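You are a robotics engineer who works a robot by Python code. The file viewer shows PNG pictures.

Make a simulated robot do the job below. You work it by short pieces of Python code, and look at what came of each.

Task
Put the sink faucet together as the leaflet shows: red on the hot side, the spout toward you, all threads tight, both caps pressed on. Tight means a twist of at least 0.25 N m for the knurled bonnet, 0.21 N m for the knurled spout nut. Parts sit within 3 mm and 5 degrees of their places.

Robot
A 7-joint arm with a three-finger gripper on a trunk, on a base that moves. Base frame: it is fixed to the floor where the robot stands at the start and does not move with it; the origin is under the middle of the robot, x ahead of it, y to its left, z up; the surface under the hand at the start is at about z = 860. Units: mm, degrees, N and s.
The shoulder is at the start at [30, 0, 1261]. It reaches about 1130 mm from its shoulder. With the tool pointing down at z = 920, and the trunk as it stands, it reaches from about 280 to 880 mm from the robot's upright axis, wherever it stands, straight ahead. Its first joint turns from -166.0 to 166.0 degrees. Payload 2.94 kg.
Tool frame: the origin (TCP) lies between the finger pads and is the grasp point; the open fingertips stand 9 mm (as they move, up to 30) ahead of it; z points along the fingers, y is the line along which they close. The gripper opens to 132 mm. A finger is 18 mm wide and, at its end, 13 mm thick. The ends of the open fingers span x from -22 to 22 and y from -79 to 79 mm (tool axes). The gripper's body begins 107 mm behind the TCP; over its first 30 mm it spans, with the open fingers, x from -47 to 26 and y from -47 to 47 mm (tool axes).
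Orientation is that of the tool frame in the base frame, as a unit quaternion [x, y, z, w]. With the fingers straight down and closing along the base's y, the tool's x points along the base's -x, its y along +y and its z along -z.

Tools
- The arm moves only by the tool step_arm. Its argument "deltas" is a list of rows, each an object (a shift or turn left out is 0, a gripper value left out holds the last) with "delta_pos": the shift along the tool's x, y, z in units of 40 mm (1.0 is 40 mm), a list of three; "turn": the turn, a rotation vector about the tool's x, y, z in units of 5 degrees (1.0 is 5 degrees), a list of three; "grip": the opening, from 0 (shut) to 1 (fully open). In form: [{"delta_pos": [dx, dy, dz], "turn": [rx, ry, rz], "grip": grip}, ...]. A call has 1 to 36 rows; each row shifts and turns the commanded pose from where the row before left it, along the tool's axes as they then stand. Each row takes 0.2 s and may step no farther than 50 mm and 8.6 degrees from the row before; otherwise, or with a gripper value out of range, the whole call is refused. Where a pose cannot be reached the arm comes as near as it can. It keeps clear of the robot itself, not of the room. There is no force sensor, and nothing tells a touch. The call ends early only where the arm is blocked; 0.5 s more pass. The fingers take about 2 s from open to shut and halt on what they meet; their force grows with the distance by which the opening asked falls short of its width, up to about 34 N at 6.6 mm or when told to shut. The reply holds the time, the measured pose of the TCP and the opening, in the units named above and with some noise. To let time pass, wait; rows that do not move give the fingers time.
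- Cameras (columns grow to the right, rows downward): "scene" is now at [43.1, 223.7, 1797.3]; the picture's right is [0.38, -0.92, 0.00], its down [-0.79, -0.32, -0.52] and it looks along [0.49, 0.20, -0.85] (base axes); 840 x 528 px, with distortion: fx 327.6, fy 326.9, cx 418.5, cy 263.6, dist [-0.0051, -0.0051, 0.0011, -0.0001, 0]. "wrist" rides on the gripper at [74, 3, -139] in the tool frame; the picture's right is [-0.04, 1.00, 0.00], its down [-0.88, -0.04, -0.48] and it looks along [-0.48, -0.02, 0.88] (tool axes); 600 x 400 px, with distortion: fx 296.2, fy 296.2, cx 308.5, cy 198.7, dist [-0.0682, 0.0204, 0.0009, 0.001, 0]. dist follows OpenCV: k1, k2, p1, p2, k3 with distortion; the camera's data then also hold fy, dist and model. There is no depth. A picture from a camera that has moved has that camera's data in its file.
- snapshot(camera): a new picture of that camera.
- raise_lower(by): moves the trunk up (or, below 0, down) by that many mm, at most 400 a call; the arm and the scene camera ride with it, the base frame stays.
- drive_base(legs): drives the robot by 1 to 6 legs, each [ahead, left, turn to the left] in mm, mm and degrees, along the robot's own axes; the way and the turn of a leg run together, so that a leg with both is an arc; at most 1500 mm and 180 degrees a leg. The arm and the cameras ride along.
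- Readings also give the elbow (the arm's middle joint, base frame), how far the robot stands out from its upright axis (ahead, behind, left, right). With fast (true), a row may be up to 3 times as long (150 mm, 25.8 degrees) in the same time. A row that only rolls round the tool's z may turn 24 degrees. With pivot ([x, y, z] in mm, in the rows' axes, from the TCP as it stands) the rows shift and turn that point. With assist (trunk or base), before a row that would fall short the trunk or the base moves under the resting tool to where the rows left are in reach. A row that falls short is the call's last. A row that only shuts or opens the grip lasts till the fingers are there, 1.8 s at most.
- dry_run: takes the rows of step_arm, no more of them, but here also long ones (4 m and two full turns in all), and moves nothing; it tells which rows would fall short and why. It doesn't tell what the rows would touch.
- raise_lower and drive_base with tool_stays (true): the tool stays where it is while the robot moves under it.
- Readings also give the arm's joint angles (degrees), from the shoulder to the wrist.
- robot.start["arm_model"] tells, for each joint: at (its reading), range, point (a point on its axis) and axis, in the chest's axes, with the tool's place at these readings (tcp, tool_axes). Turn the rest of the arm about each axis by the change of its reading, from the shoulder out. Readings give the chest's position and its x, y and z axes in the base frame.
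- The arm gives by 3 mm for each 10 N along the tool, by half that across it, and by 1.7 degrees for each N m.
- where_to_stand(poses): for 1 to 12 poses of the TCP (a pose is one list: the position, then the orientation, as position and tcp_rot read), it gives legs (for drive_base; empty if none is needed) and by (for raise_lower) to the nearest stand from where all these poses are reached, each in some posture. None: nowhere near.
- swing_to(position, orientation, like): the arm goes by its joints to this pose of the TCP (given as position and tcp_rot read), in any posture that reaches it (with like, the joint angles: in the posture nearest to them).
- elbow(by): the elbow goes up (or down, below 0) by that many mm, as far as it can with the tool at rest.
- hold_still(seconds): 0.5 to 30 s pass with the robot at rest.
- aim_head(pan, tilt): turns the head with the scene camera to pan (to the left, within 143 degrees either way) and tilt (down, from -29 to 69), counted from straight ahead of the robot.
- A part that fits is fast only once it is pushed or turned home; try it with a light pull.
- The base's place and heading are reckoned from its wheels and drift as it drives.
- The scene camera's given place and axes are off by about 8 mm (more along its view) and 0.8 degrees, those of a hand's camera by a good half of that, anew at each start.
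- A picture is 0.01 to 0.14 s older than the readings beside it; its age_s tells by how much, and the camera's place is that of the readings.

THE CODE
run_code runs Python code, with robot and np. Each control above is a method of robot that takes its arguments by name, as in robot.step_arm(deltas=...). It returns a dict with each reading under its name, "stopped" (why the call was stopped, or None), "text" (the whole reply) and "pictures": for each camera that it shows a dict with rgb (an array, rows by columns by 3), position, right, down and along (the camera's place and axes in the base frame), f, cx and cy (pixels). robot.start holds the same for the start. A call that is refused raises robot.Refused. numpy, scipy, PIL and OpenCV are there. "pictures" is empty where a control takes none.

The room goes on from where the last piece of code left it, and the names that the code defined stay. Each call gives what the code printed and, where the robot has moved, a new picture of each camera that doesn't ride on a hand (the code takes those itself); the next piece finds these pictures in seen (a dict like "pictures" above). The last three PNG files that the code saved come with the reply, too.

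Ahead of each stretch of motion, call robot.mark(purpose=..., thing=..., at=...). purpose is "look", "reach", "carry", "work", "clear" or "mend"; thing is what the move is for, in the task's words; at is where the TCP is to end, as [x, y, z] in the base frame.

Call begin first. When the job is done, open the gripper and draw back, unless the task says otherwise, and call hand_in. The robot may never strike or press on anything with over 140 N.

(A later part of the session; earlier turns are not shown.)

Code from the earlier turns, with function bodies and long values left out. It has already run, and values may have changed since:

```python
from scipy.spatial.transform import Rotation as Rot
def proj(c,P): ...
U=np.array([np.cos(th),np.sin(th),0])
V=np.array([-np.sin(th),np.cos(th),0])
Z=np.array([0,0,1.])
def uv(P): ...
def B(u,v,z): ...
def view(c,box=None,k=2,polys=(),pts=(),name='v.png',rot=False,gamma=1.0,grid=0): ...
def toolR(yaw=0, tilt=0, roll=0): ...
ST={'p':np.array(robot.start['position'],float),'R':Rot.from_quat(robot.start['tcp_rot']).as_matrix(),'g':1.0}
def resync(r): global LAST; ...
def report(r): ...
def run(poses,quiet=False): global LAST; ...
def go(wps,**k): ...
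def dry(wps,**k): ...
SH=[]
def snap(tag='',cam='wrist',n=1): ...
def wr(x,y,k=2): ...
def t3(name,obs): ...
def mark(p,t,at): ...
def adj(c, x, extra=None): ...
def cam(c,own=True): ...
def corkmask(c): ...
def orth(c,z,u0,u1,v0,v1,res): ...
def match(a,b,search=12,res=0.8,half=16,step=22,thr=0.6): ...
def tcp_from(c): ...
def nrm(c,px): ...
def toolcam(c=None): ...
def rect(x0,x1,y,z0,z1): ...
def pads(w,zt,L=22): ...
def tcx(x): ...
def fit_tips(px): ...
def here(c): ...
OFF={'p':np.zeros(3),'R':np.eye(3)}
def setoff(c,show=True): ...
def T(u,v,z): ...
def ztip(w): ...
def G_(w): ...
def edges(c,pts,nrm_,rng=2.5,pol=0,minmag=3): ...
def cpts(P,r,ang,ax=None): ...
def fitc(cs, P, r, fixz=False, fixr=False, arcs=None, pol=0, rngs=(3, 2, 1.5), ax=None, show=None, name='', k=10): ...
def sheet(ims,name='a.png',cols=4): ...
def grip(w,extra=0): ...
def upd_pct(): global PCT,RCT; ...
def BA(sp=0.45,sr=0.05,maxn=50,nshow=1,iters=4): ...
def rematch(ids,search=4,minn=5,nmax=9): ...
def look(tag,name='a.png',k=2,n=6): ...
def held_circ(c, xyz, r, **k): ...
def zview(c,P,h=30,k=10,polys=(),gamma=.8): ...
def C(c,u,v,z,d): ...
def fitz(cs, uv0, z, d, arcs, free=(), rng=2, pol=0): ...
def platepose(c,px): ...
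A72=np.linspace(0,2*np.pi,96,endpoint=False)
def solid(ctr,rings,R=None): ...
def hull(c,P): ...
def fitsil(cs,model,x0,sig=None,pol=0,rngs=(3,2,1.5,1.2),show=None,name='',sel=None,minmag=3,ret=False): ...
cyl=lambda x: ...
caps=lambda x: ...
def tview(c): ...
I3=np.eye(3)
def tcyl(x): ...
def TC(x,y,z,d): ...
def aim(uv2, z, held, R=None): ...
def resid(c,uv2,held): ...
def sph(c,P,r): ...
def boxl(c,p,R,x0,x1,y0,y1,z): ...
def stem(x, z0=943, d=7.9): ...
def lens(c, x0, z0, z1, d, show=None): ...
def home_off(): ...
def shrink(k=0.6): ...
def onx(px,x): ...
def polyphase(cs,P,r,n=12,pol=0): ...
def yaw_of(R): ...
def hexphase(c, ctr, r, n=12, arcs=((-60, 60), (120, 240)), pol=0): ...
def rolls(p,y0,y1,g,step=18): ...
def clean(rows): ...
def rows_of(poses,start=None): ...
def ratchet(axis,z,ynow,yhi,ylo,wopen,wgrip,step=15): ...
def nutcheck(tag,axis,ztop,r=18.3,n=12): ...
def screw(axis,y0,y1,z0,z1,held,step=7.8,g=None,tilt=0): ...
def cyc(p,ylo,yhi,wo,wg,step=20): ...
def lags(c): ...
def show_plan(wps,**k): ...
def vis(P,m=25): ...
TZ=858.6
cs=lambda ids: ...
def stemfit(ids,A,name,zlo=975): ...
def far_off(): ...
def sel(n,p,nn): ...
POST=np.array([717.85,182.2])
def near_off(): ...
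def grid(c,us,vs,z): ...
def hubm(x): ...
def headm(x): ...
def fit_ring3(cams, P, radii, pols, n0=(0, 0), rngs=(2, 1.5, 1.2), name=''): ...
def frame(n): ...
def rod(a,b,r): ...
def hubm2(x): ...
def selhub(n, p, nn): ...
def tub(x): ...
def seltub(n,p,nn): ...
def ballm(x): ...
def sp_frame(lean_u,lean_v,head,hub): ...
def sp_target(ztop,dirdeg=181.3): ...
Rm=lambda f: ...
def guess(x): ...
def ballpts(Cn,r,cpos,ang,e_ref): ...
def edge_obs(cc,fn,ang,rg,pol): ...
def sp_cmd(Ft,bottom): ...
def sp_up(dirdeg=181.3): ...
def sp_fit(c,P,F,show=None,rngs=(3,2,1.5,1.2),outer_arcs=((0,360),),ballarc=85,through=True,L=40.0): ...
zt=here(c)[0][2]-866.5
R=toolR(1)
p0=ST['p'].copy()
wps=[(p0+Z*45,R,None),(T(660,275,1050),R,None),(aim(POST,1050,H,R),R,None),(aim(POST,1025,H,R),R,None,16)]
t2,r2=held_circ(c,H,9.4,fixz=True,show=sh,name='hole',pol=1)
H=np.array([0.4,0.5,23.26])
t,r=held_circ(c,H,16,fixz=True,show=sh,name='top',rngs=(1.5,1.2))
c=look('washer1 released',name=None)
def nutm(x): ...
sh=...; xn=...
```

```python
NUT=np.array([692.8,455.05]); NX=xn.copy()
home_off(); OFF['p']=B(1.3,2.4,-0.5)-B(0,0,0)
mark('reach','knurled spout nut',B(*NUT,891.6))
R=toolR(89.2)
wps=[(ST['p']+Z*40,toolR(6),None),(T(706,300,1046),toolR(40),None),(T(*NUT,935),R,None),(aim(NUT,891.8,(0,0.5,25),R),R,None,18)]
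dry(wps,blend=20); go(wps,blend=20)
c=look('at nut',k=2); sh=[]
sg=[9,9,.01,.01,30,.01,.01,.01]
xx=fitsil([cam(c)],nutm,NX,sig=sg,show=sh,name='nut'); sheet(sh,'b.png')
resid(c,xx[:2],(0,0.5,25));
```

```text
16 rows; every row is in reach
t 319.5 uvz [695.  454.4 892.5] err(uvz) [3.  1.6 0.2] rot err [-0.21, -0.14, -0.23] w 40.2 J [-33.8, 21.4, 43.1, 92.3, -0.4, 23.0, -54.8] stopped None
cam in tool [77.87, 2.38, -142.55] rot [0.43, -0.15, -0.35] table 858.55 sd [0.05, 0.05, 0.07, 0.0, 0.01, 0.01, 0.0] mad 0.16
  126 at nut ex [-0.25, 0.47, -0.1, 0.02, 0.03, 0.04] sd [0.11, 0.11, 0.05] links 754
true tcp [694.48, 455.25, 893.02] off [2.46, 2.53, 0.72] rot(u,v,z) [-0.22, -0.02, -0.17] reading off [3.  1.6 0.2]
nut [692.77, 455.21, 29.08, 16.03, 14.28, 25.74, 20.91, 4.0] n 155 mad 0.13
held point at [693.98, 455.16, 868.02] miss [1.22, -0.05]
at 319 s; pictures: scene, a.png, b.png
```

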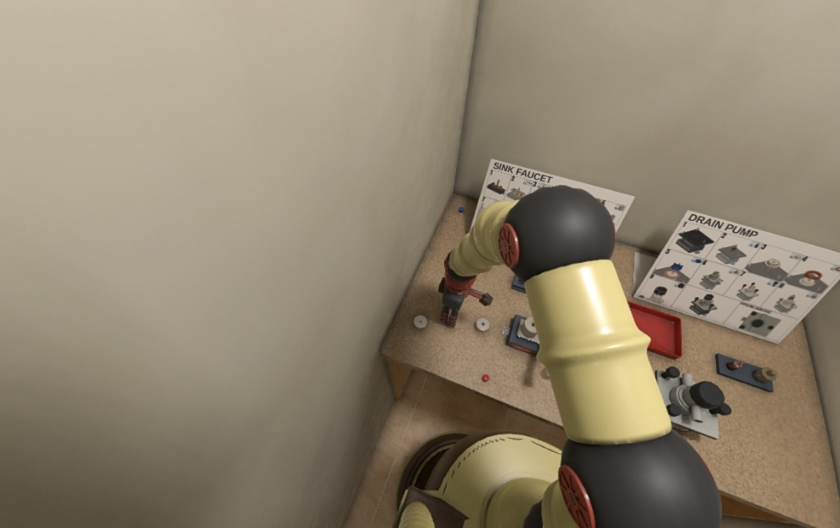

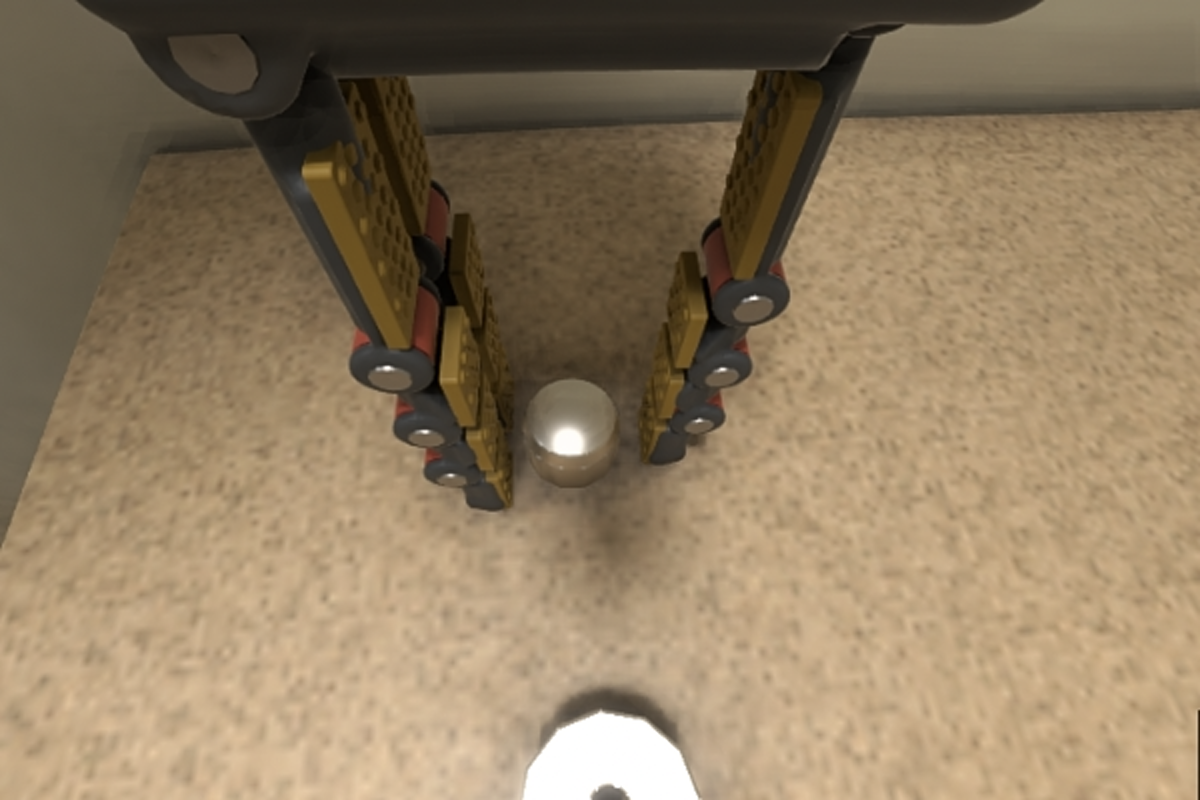

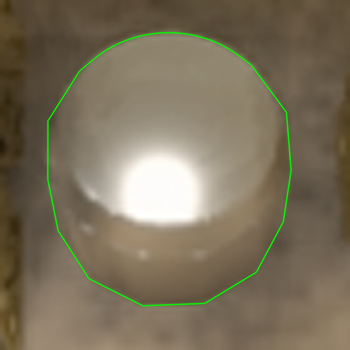

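```python
pp=aim(NUT,891.4,(0,0.5,25))
run([(pp,ST['R'],G_(34)),(pp,ST['R'],G_(21))])
c=look('nut held',name=None); sh=[]
xx=fitsil([cam(c)],nutm,NX,sig=sg,show=sh,name='nut')
p_,R_=here(c); H=R_.T@(B(xx[0],xx[1],TZ)-p_); print('nut bottom in tool',H)
def tnut(x):
    # tool frame: x,y,z of the bottom centre, phase, lean x, lean y (deg)
    a=np.radians(x[3]+30*np.arange(12)); R_=NX[2]/2/np.cos(np.pi/12); ax=(I3[0],I3[1]); o=lambda h:np.array([0,0,-h])
    P=[cpts(o(0),R_,a,ax),cpts(o(NX[3]),R_,a,ax),cpts(o(NX[6]),NX[5]/2,A72,ax)]
    for f in (.85,.7,.5,.3,.05): P.append(cpts(o(NX[6]+NX[7]*(1-f*f)),NX[5]/2*f,A72,ax))
    return np.vstack(P)@Rot.from_rotvec(np.radians([x[5],-x[4],0])).as_matrix().T+x[:3]
def nut_in_hand(c,H,ph=15,show=None,sz=.1,sl=.01):
    return fitsil([tview(c)],tnut,[*H,ph,0,0],sig=[5,5,sz,20,sl,sl],show=show,name='nut in tool',rngs=(2.5,2,1.5,1.2))
xt=nut_in_hand(c,H,show=sh); H=xt[:3]
near_off(); OFF['p']=B(1.0,2.4,0)-B(0,0,0)
mark('carry','knurled spout nut onto the post',B(*POST,1027))
R=toolR(166); p0=ST['p'].copy()
wps=[(p0+Z*45,toolR(96),None),(T(708,300,1056),toolR(140),None),(aim(POST,1056,H,R),R,None),(aim(POST,1001+4+H[2],H,R),R,None,14)]
dry(wps,blend=18); go(wps,blend=18)
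c=look('nut over post',k=2)
xt=nut_in_hand(c,H,show=sh); sheet(sh,'b.png')
resid(c,POST,xt[:3]);
```

```text
t 321.0 uvz [694.  454.7 891.2] err(uvz) [3.1 2.1 0.5] rot err [-0.31, -0.09, -0.23] w 29.0 J [-33.8, 21.7, 43.2, 92.1, -0.3, 23.0, -54.9] stopped None
cam in tool [77.88, 2.38, -142.55] rot [0.43, -0.15, -0.35] table 858.55 sd [0.05, 0.05, 0.07, 0.0, 0.01, 0.01, 0.0] mad 0.17
  127 nut held ex [0.16, -0.43, -0.08, 0.03, 0.01, 0.02] sd [0.11, 0.1, 0.05] links 915
true tcp [693.77, 455.12, 891.32] off [2.94, 2.51, 0.63] rot(u,v,z) [-0.26, 0.08, -0.17] reading off [3.1 2.1 0.5]
nut [693.45, 455.03, 29.08, 16.03, 16.2, 25.74, 20.91, 4.0] n 167 mad 0.12
nut bottom in tool [-0.1  0.3 32.7]
nut in tool [-0.01, 0.28, 32.72, 14.71, -0.0, 0.0] n 165 mad 0.12
13 rows; every row is in reach
t 324.1 uvz [ 716.3  182.3 1039.3] err(uvz) [-0.6  2.1  1.6] rot err [-0.11, -0.02, -0.34] w 29.0 J [-1.2, 0.9, 38.4, 107.3, -0.1, 33.1, -164.3] stopped None
cam in tool [77.88, 2.38, -142.55] rot [0.43, -0.15, -0.35] table 858.55 sd [0.05, 0.05, 0.07, 0.0, 0.01, 0.01, 0.0] mad 0.17
  128 nut over post ex [0.11, -0.08, -0.21, 0.05, -0.08, -0.05] sd [0.11, 0.11, 0.06] links 1535
true tcp [717.06, 182.9, 1038.56] off [0.12, 2.73, 0.84] rot(u,v,z) [-0.15, -0.08, -0.38] reading off [-0.6  2.1  1.6]
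nut in tool [0.12, 0.31, 32.71, 15.71, -0.0, 0.0] n 158 mad 0.12
held point at [717.15, 182.48, 1005.84] miss [-0.7, 0.28]
at 324 s; pictures: scene, a.png, b.png
```

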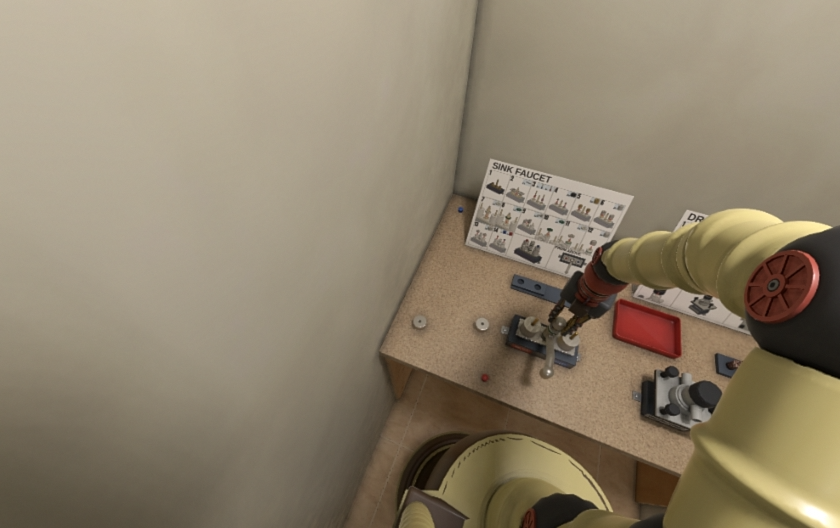

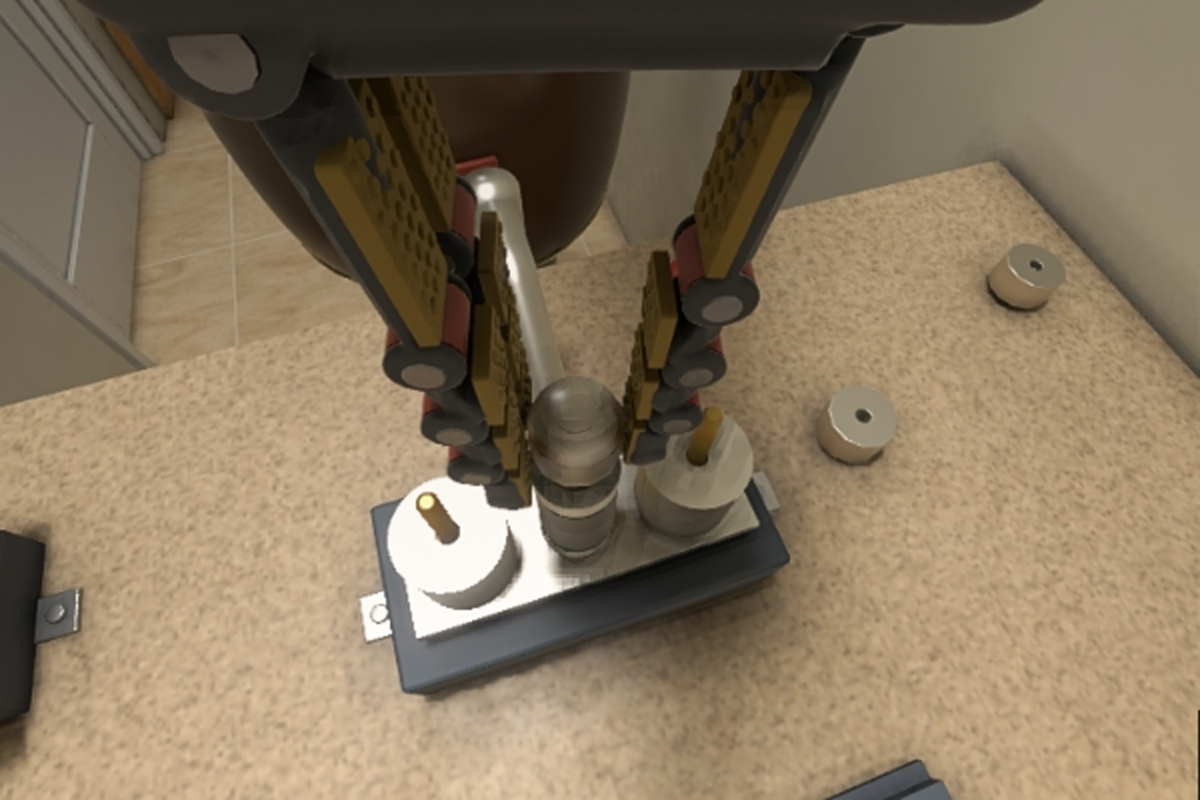

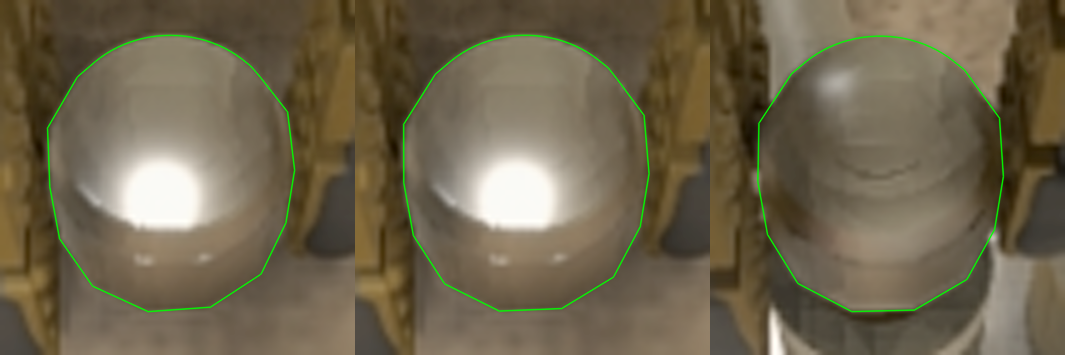

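```python
H=np.array([0.06,0.3,32.7]); shrink(0.85)
go([(aim(POST,1003.5+H[2],H),None,None,2.5),(aim(POST,994.5+H[2],H),None,None,4)],blend=.5)
c=look('nut on stud',name=None); sh=[]
xt=nut_in_hand(c,H,show=sh,sz=.5); resid(c,POST,xt[:3]); view(c,(220,90,410,260),5,name='a.png',rot=True,gamma=.7);
```

```text
t 325.2 uvz [ 716.9  182.8 1027.3] err(uvz) [-0.7  2.9  0.8] rot err [-0.11, -0.02, -0.34] w 29.0 J [-1.2, 2.0, 39.0, 106.8, -0.1, 32.0, -164.2] stopped None
cam in tool [77.89, 2.37, -142.55] rot [0.43, -0.15, -0.35] table 858.55 sd [0.05, 0.05, 0.07, 0.0, 0.01, 0.01, 0.0] mad 0.17
  129 nut on stud ex [0.7, 0.04, 0.44, -0.05, -0.06, -0.07] sd [0.11, 0.1, 0.06] links 1935
true tcp [718.08, 182.84, 1027.86] off [0.45, 2.98, 1.32] rot(u,v,z) [-0.14, -0.0, -0.45] reading off [-0.7  2.9  0.8]
nut in tool [0.18, 0.29, 32.65, 16.49, -0.0, 0.0] n 163 mad 0.13
held point at [718.18, 182.43, 995.21] miss [0.33, 0.23]
at 325 s; pictures: scene, a.png
```

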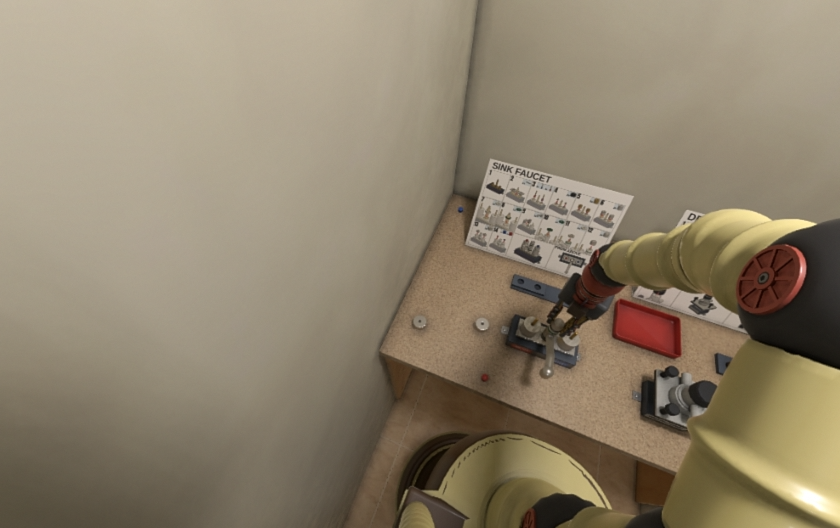

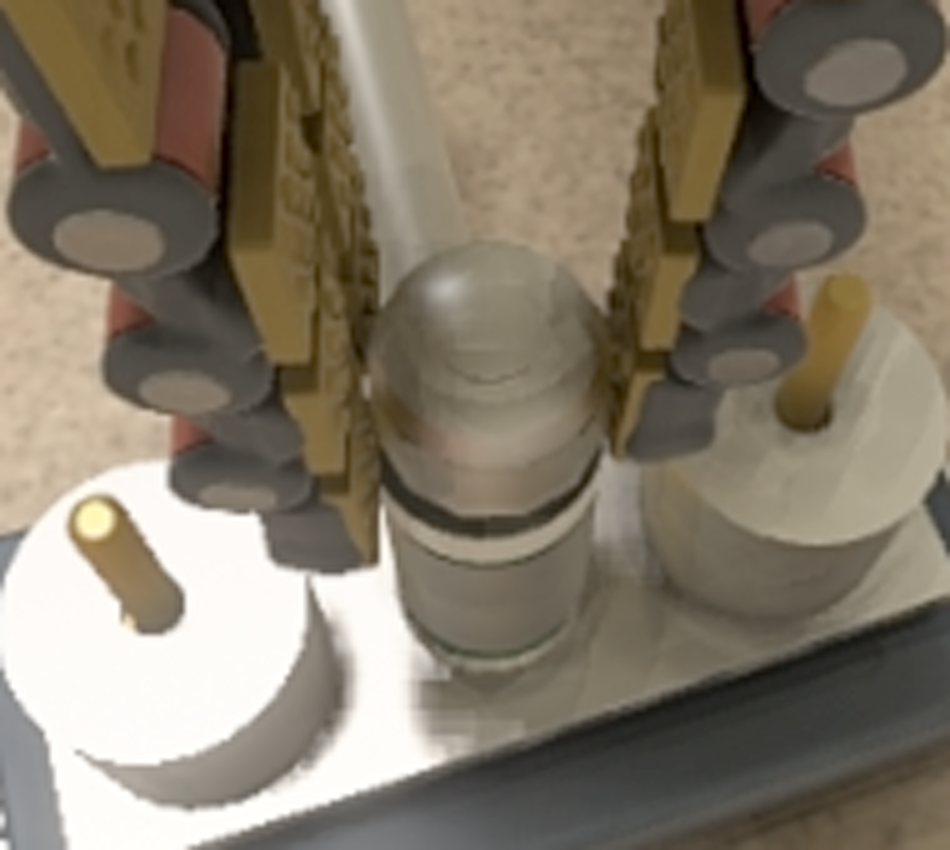

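```python
mark('work','knurled spout nut',B(*POST,1022))
go([(ST['p']-Z*3.2-U*0.2-V*0.1,None,None,3)])
c=look('nut pressed',name=None); sh=[]
xt=nut_in_hand(c,H,show=sh,sz=.5); resid(c,POST,xt[:3]);
```

```text
t 326.0 uvz [ 717.9  182.  1024.5] err(uvz) [0.5 2.2 1.2] rot err [-0.11, -0.02, -0.34] w 29.0 J [-1.2, 2.3, 39.2, 106.8, -0.1, 31.7, -164.2] stopped None
cam in tool [77.89, 2.36, -142.55] rot [0.43, -0.15, -0.35] table 858.55 sd [0.05, 0.05, 0.07, 0.0, 0.01, 0.01, 0.0] mad 0.17
  130 nut pressed ex [-0.36, 0.13, 0.43, -0.1, -0.02, -0.06] sd [0.1, 0.1, 0.06] links 2439
true tcp [717.49, 182.51, 1025.1] off [0.06, 2.74, 1.76] rot(u,v,z) [-0.16, 0.04, -0.43] reading off [0.5 2.2 1.2]
nut in tool [0.12, 0.3, 32.64, 13.63, -0.0, 0.0] n 164 mad 0.11
held point at [717.51, 182.1, 992.46] miss [-0.34, -0.1]
at 326 s; pictures: scene
```

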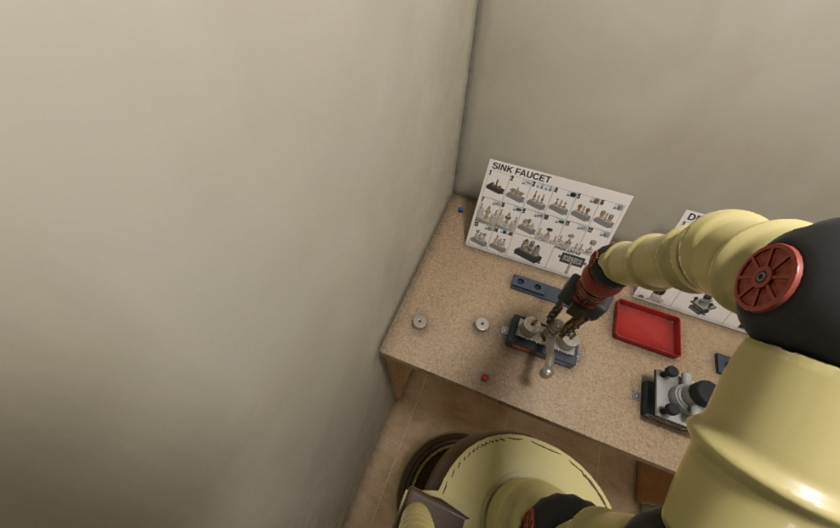

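```python
p1=ST['p']-Z*2.4+U*0.2
run([(ST['p']-Z*1.2,toolR(163),ST['g']),(p1,toolR(156),ST['g'])]+[(p1,toolR(y),ST['g']) for y in (148.5,141,133.5,126,121)]+[(p1,toolR(121),ST['g'])])
c=look('nut 45',name=None); sh=[]
xt=nut_in_hand(c,H,show=sh,sz=.5); resid(c,POST,xt[:3]); view(c,(200,60,430,280),4,name='a.png',rot=True,gamma=.7);
```

```text
t 327.9 uvz [ 718.2  182.  1024.2] err(uvz) [0.5 2.2 3.3] rot err [-0.2, 0.17, -0.36] w 29.0 J [-1.1, 2.8, 39.0, 106.3, -0.1, 32.0, -119.4] stopped None
cam in tool [77.88, 2.36, -142.55] rot [0.43, -0.15, -0.35] table 858.55 sd [0.05, 0.05, 0.07, 0.0, 0.01, 0.01, 0.0] mad 0.17
  131 nut 45 ex [-0.27, 0.11, 0.26, 0.0, -0.11, 0.12] sd [0.13, 0.11, 0.05] links 1166
true tcp [717.71, 182.45, 1024.84] off [0.08, 2.68, 3.89] rot(u,v,z) [-0.16, 0.18, -0.19] reading off [0.5 2.2 3.3]
nut in tool [0.04, 0.35, 32.64, 15.35, -0.0, 0.0] n 163 mad 0.09
held point at [717.33, 182.14, 992.2] miss [-0.52, -0.06]
at 328 s; pictures: scene, a.png
```

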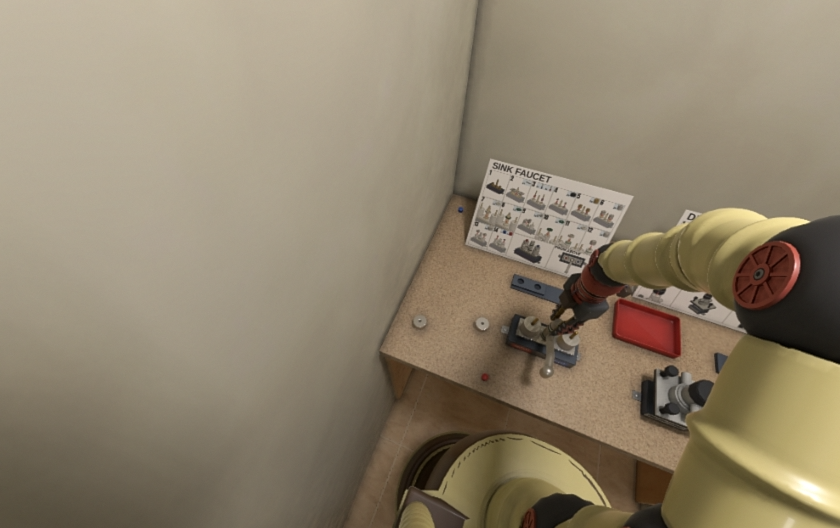

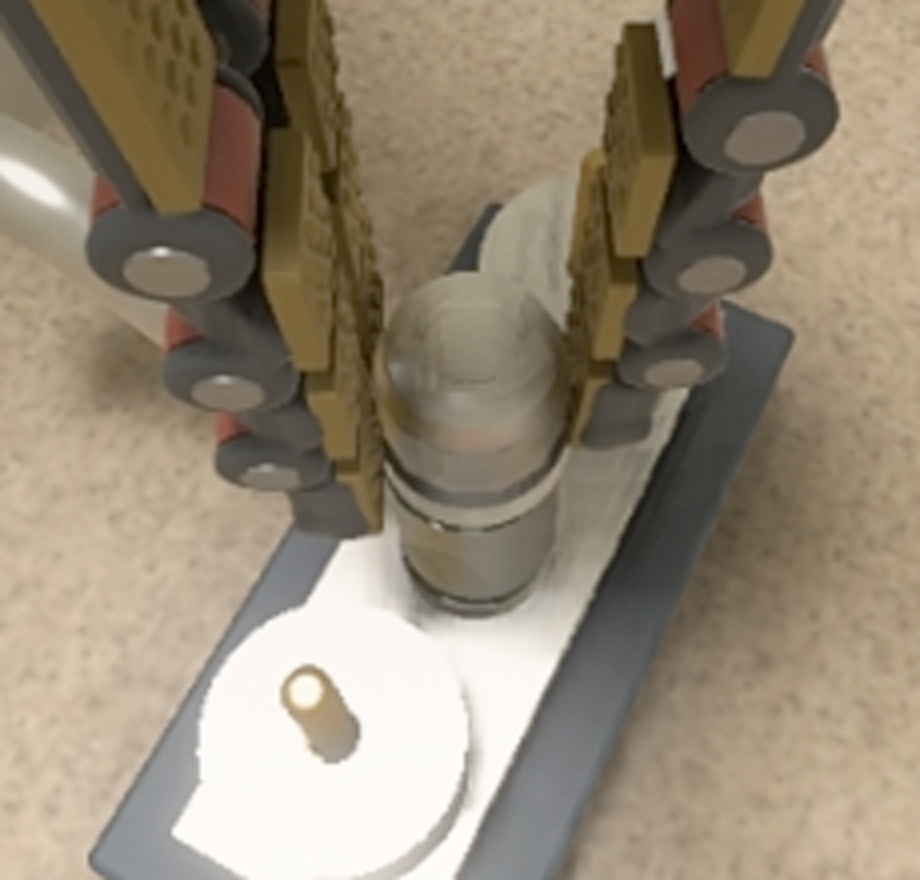

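```python
def spout_dir(c,show=None,d0=181.0):
    # direction of the tube about the post, from its outline
    cc=cam(c)
    def m(x):
        e1=np.cos(np.radians(x[0]))*U+np.sin(np.radians(x[0]))*V; o=B(*POST,0)
        return rod(o+e1*34+Z*(961.9+x[1]*.4),o+e1*68+Z*(982.6+x[1]),9.4)
    def sel(n,p,nn):
        P=m([d0,0]); a=proj(cc,P[:72].mean(0)); b=proj(cc,P[72:].mean(0)); d=(b-a)/np.linalg.norm(b-a); return np.abs(nn@d)<0.25
    return fitsil([cc],m,[d0,0],sig=[10,.3],sel=sel,show=show,name='spout dir',rngs=(5,3,2,1.5))
print('before:'); spout_dir(SH[125]); spout_dir(SH[119])
p=ST['p']
run(rolls(p,121,-20,21,18)+[(p,toolR(-20),G_(21))]*2)
c=look('nut 186',k=2); sh=[]
xt=nut_in_hand(c,H,show=sh,sz=.5); resid(c,POST,xt[:3]); spout_dir(c,sh); sheet(sh,'b.png'); print(lags(c))
```

```text
before:
spout dir [180.61, 1.65] n 116 mad 0.08
spout dir [180.58, 2.75] n 121 mad 0.14
t 330.3 uvz [ 716.5  181.7 1024.5] err(uvz) [-1.2  2.   3.6] rot err [-0.15, 0.33, -0.22] w 29.0 J [-1.1, 2.9, 39.1, 106.3, 0.1, 31.9, 21.2] stopped None
cam in tool [77.87, 2.37, -142.55] rot [0.43, -0.15, -0.35] table 858.55 sd [0.05, 0.05, 0.07, 0.0, 0.01, 0.01, 0.0] mad 0.17
  132 nut 186 ex [0.28, 0.51, 0.21, -0.02, -0.12, 0.04] sd [0.07, 0.09, 0.05] links 2433
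true tcp [717.74, 182.03, 1024.18] off [0.11, 2.27, 3.24] rot(u,v,z) [-0.03, 0.26, -0.17] reading off [-1.2  2.   3.6]
nut in tool [0.03, 0.28, 32.76, 13.1, 0.0, 0.0] n 166 mad 0.13
held point at [717.65, 182.29, 991.42] miss [-0.2, 0.09]
spout dir [180.69, 0.02] n 112 mad 0.14
(np.float64(-0.22), np.float64(-0.2), np.float64(-0.17))
at 330 s; pictures: scene, a.png, b.png
```

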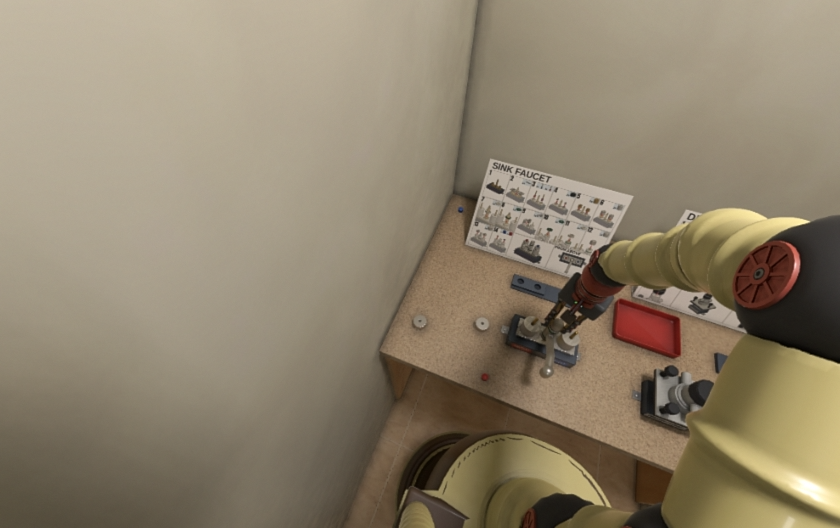

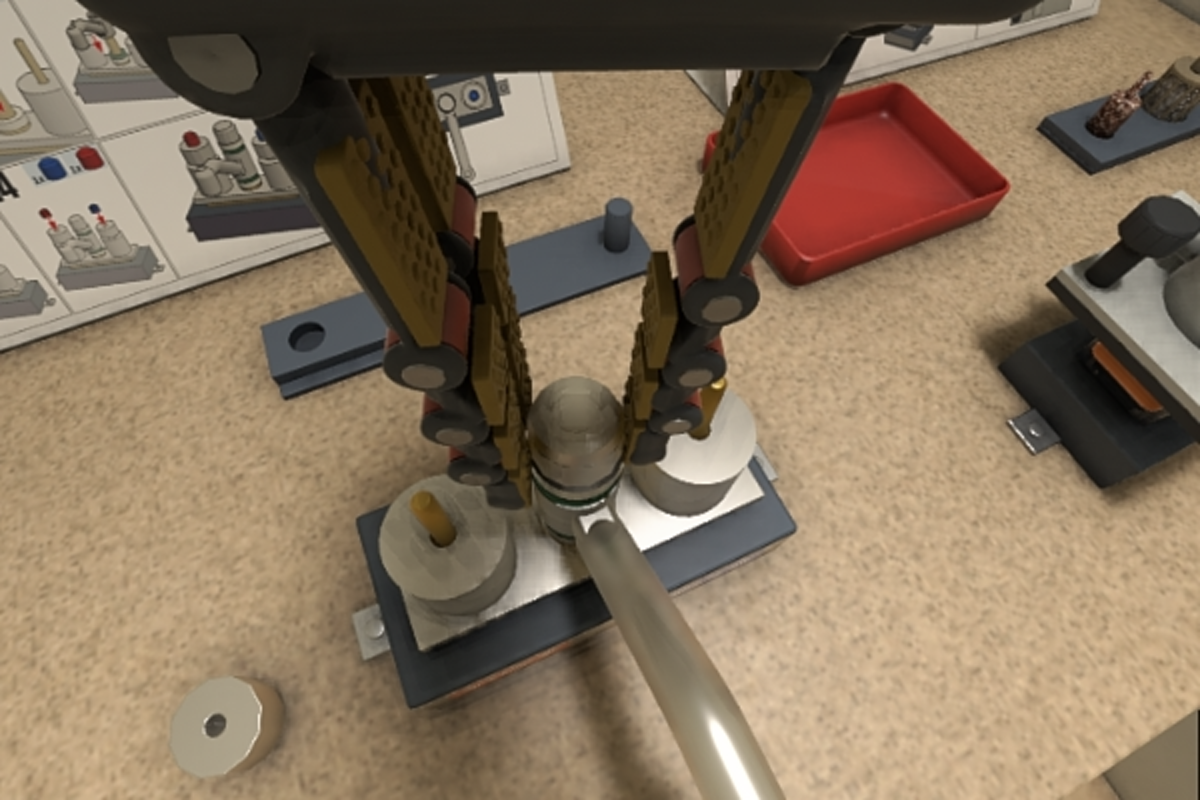

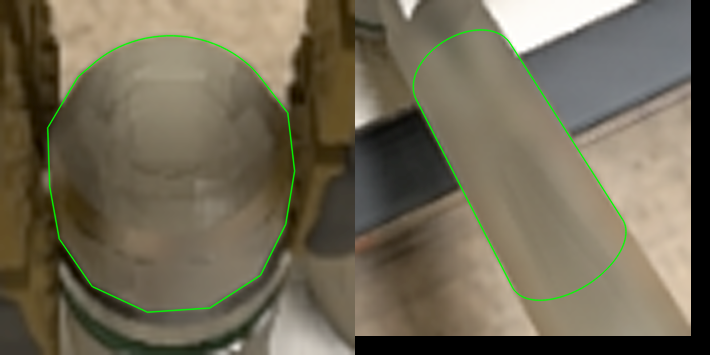

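```python
run(rolls(p,-20,-164,21,19)+[(p,toolR(-164),G_(21))])
c=look('nut 330',name=None)
xt=nut_in_hand(c,H,sz=.5); q=resid(c,POST,xt[:3]); print(lags(c)); zb=q[2]
pn=aim(POST,zb+32.7-0.8,(0,0,25),toolR(0))+Z*(OFF['p'][2]-1.0); print(uv(pn),uv(p))
```

```text
t 332.7 uvz [ 717.7  182.3 1023.1] err(uvz) [0.  2.5 2.2] rot err [-0.09, 0.21, -0.31] w 29.0 J [-1.0, 2.8, 39.1, 106.5, 0.2, 31.8, 165.3] stopped None
cam in tool [77.87, 2.37, -142.55] rot [0.43, -0.15, -0.35] table 858.55 sd [0.05, 0.05, 0.07, 0.0, 0.01, 0.01, 0.0] mad 0.17
  133 nut 330 ex [0.11, -0.85, 0.38, 0.04, -0.0, 0.04] sd [0.1, 0.09, 0.06] links 2205
true tcp [717.56, 182.27, 1023.52] off [-0.07, 2.5, 2.58] rot(u,v,z) [0.05, 0.2, -0.29] reading off [0.  2.5 2.2]
nut in tool [-0.02, 0.23, 32.69, 10.62, -0.0, -0.0] n 164 mad 0.17
held point at [717.49, 182.07, 990.83] miss [-0.36, -0.13]
(np.float64(-0.31), np.float64(-0.36), np.float64(-0.29))
[ 718.   179.7 1021.7] [ 717.6  179.8 1020.9]
at 333 s; pictures: scene
```

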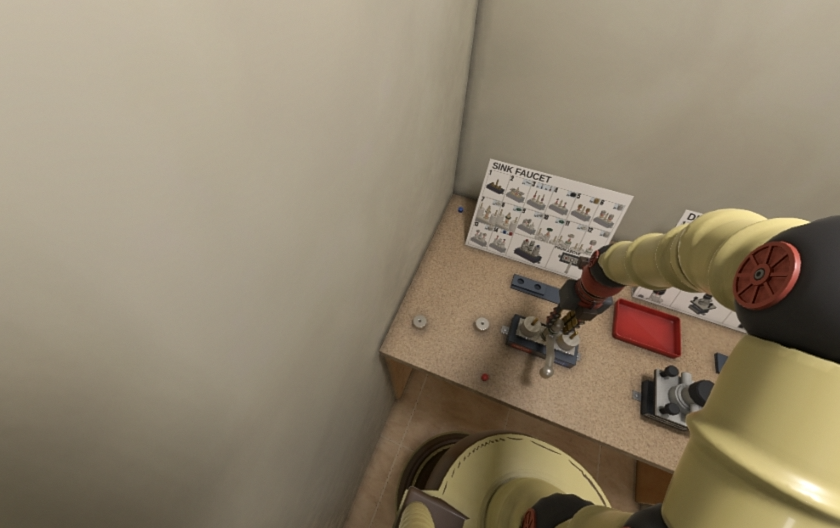

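```python
p=p+Z*1.0+U*0.2
run([(ST['p'],toolR(-164),G_(37))]+[(p,toolR(-160),G_(37))]+rolls(p,-160,166,37,22)+[(p,toolR(166),G_(21))])
c=look('nut regrip',name=None); sh=[]
p_,R_=here(c); H=R_.T@(B(717.6,182.15,990.83)-p_)
xt=nut_in_hand(c,H,sz=.5,show=sh); q=resid(c,POST,xt[:3]); H=xt[:3]; print(lags(c))
run(rolls(p,166,16,21,18)+[(p,toolR(16),G_(21))]*2)
c=look('nut 480',k=2)
xt=nut_in_hand(c,H,show=sh,sz=.5); resid(c,POST,xt[:3]); spout_dir(c,sh); sheet(sh,'b.png'); print(lags(c))
```

```text
t 338.9 uvz [ 719.1  181.9 1021.4] err(uvz) [ 1.2  2.1 -0.5] rot err [-0.13, 0.1, -0.45] w 29.0 J [-1.1, 3.2, 38.4, 106.9, 0.0, 31.5, -164.5] stopped None
cam in tool [77.87, 2.38, -142.56] rot [0.43, -0.15, -0.35] table 858.55 sd [0.05, 0.05, 0.07, 0.0, 0.01, 0.01, 0.0] mad 0.17
  134 nut regrip ex [-0.19, -0.4, 0.81, 0.0, 0.03, 0.01] sd [0.09, 0.09, 0.05] links 3178
true tcp [718.89, 182.0, 1022.76] off [1.06, 2.23, 0.82] rot(u,v,z) [-0.04, 0.17, -0.43] reading off [ 1.2  2.1 -0.5]
nut in tool [-1.38, 0.19, 31.93, 15.67, -0.0, 0.0] n 169 mad 0.16
held point at [717.41, 182.14, 990.83] miss [-0.44, -0.06]
(np.float64(-0.45), np.float64(-0.42), np.float64(-0.43))
t 341.4 uvz [ 717.2  180.8 1021.6] err(uvz) [-0.6  1.  -0.3] rot err [-0.2, 0.16, -0.52] w 29.0 J [-1.1, 3.1, 38.6, 107.0, 0.0, 31.5, -14.4] stopped None
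cam in tool [77.87, 2.39, -142.57] rot [0.43, -0.15, -0.35] table 858.55 sd [0.05, 0.05, 0.07, 0.0, 0.01, 0.01, 0.0] mad 0.17
  135 nut 480 ex [-1.12, 0.29, 0.3, -0.04, 0.04, 0.05] sd [0.08, 0.09, 0.05] links 2706
true tcp [716.56, 181.82, 1022.3] off [-1.27, 2.05, 0.35] rot(u,v,z) [-0.1, 0.33, -0.45] reading off [-0.6  1.  -0.3]
nut in tool [-1.21, 0.17, 32.0, 14.87, -0.0, 0.0] n 157 mad 0.11
held point at [717.5, 182.25, 990.29] miss [-0.35, 0.05]
spout dir [180.64, 0.02] n 109 mad 0.11
(np.float64(-0.52), np.float64(-0.49), np.float64(-0.45))
at 341 s; pictures: scene, a.png, b.png
```

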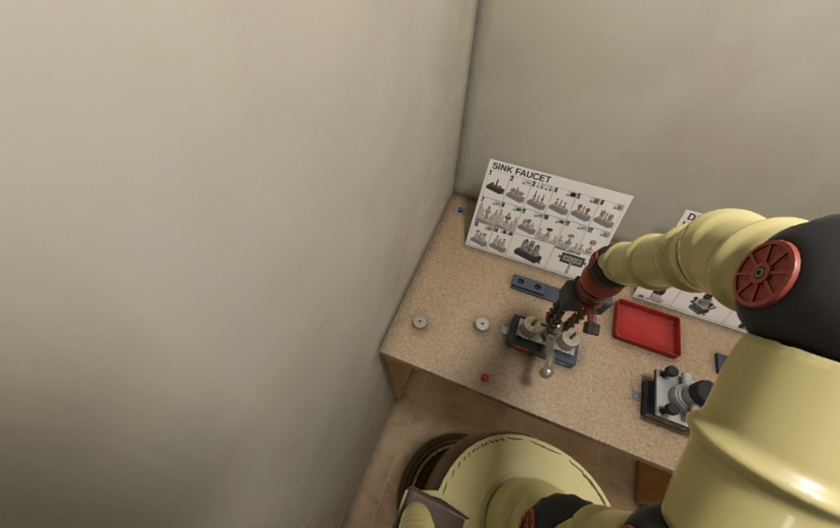

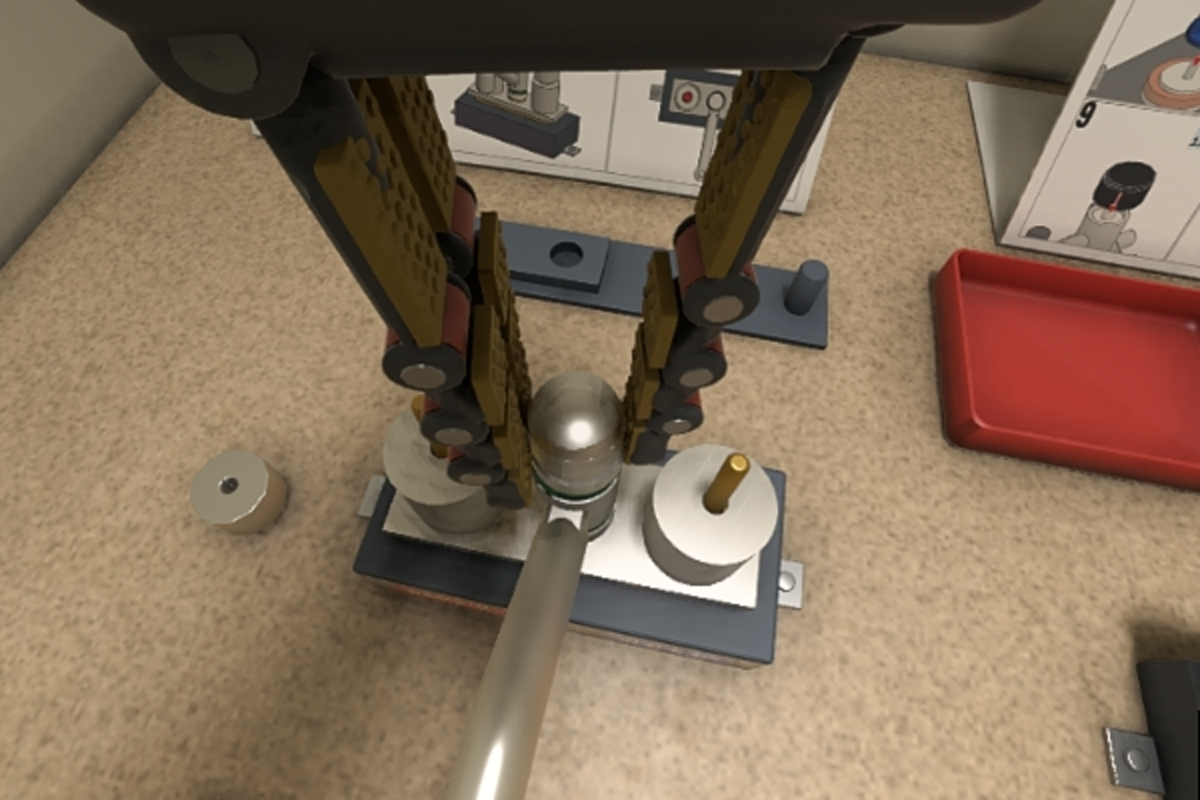

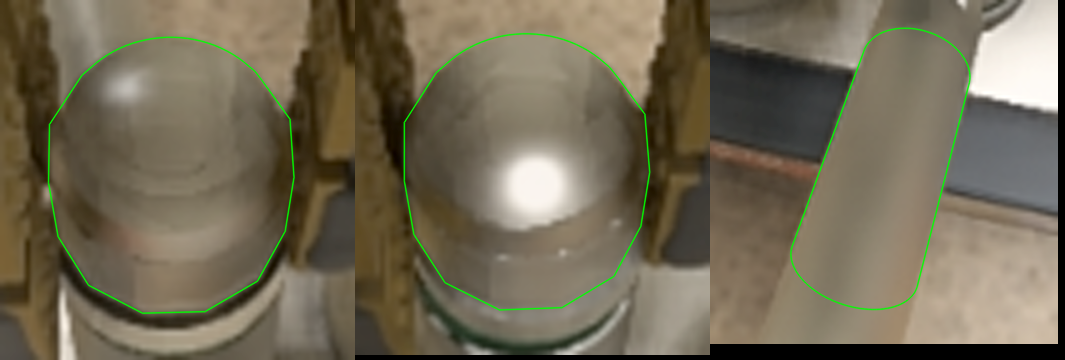

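```python
H=np.array([-1.25,0.18,32.0]); AX=np.array([717.55,182.2])
def nut_turn(y0,y1,z0,z1,tag):
    global c,xt,q
    near_off(); OFF['p']=B(0.3,2.3,0.5)-B(0,0,0)
    n=int(np.ceil(abs(y1-y0)/7.8)); sp=np.r_[.5,np.ones(n-1),.5]; s=np.cumsum(sp)/sp.sum()
    P=[(aim(AX,z0+(z1-z0)*f,H,toolR(y0+(y1-y0)*f)),toolR(y0+(y1-y0)*f),G_(21)) for f in s]
    run(P+[P[-1]])
    c=look(tag,k=2); sh=[]
    xt=nut_in_hand(c,H,ph=xt[3],show=sh,sz=.5); q=resid(c,AX,xt[:3])
    try: spout_dir(c,sh)
    except Exception as e: print(e)
    sheet(sh,'b.png'); print('lag',np.round(lags(c),2))
nut_turn(16,-64,1022.3,1021.8,'nut 560')
```

```text
t 344.3 uvz [ 716.7  183.7 1021.8] err(uvz) [0.1 2.7 0.5] rot err [-0.27, 0.32, -0.47] w 29.0 J [-1.3, 3.1, 38.6, 107.1, 0.0, 31.4, 65.8] stopped None
cam in tool [77.86, 2.39, -142.57] rot [0.43, -0.15, -0.35] table 858.55 sd [0.05, 0.05, 0.07, 0.0, 0.01, 0.01, 0.0] mad 0.17
  136 nut 560 ex [0.59, -0.24, 0.69, 0.08, -0.07, 0.08] sd [0.08, 0.07, 0.06] links 1061
true tcp [717.19, 183.14, 1021.87] off [0.63, 2.1, 0.57] rot(u,v,z) [-0.01, 0.26, -0.39] reading off [0.1 2.7 0.5]
nut in tool [-1.32, 0.19, 31.98, 14.64, -0.0, -0.0] n 168 mad 0.11
held point at [717.78, 182.02, 989.89] miss [0.23, -0.18]
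spout dir [180.88, 0.0] n 114 mad 0.1
lag [-0.5 -0.5 -0.4]
at 344 s; pictures: scene, a.png, b.png
```

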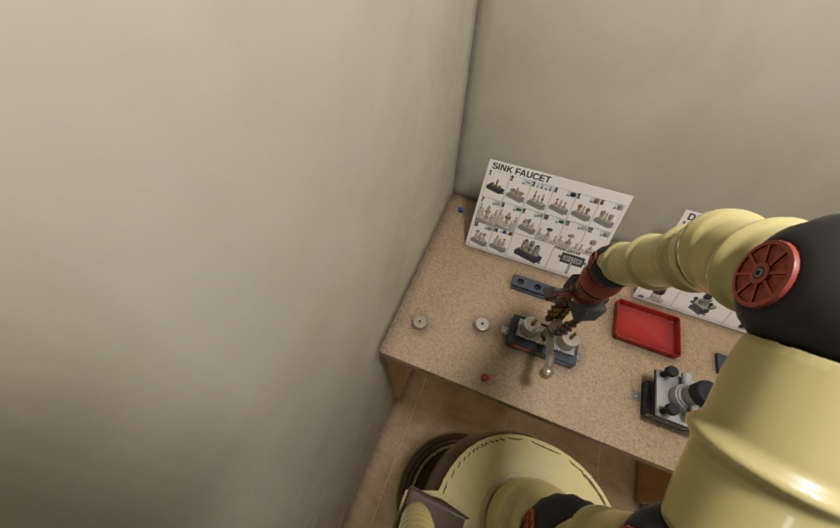

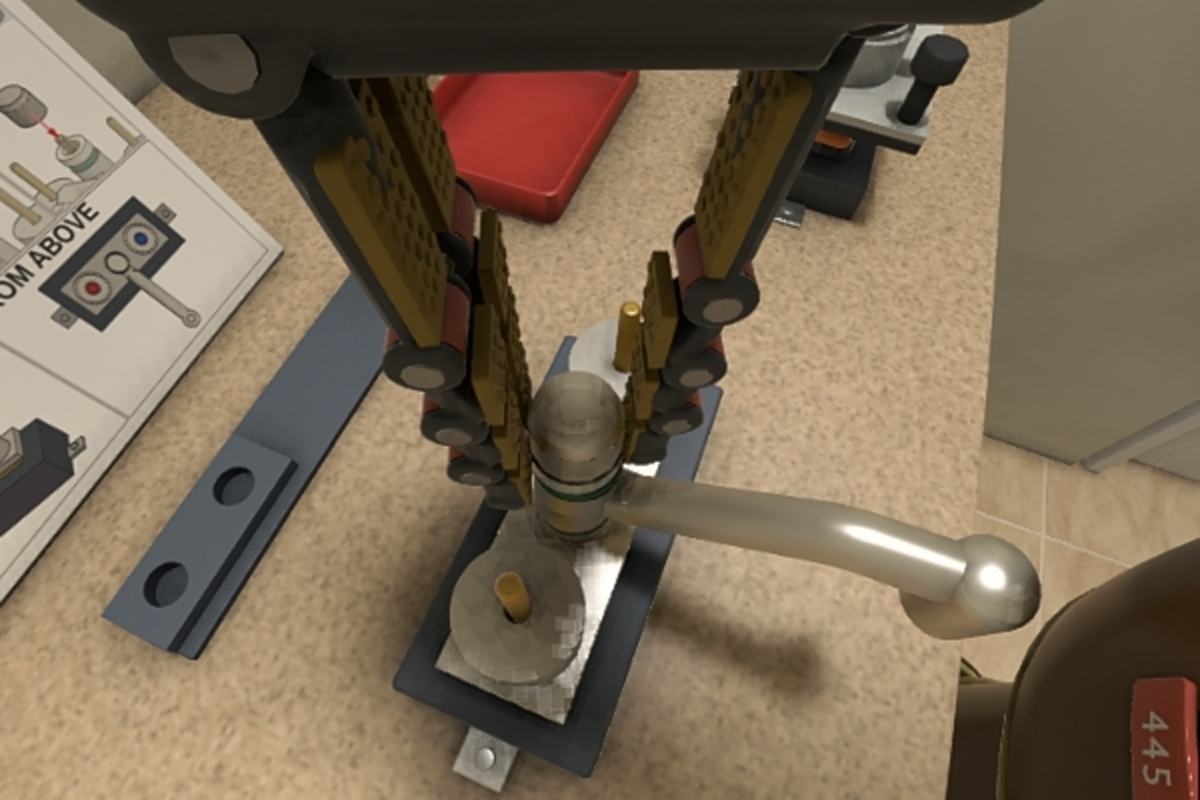

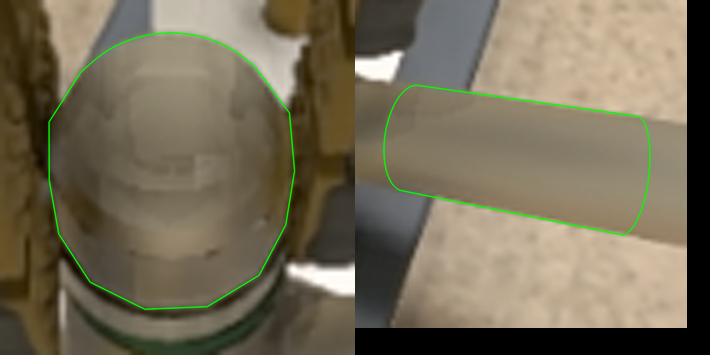

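```python
nut_turn(-64,-116,1021.8,1021.5,'nut 612')
```

```text
t 346.1 uvz [ 718.9  182.8 1021.7] err(uvz) [1.3 1.6 0.7] rot err [-0.17, 0.15, -0.19] w 29.0 J [-1.2, 3.2, 38.6, 106.9, 0.0, 31.4, 117.4] stopped None
cam in tool [77.86, 2.38, -142.57] rot [0.43, -0.15, -0.35] table 858.55 sd [0.05, 0.05, 0.07, 0.0, 0.01, 0.01, 0.0] mad 0.17
  137 nut 612 ex [-0.19, -0.03, -0.57, -0.03, 0.01, 0.0] sd [0.09, 0.07, 0.05] links 1351
true tcp [718.17, 183.26, 1021.6] off [0.52, 2.06, 0.6] rot(u,v,z) [-0.04, 0.24, -0.14] reading off [1.3 1.6 0.7]
nut in tool [-1.32, 0.15, 32.0, 14.73, -0.0, -0.0] n 161 mad 0.1
held point at [717.6, 181.99, 989.6] miss [0.05, -0.21]
spout dir [180.97, 0.0] n 86 mad 0.14
lag [-0.2 -0.1 -0.1]
at 346 s; pictures: scene, a.png, b.png
```

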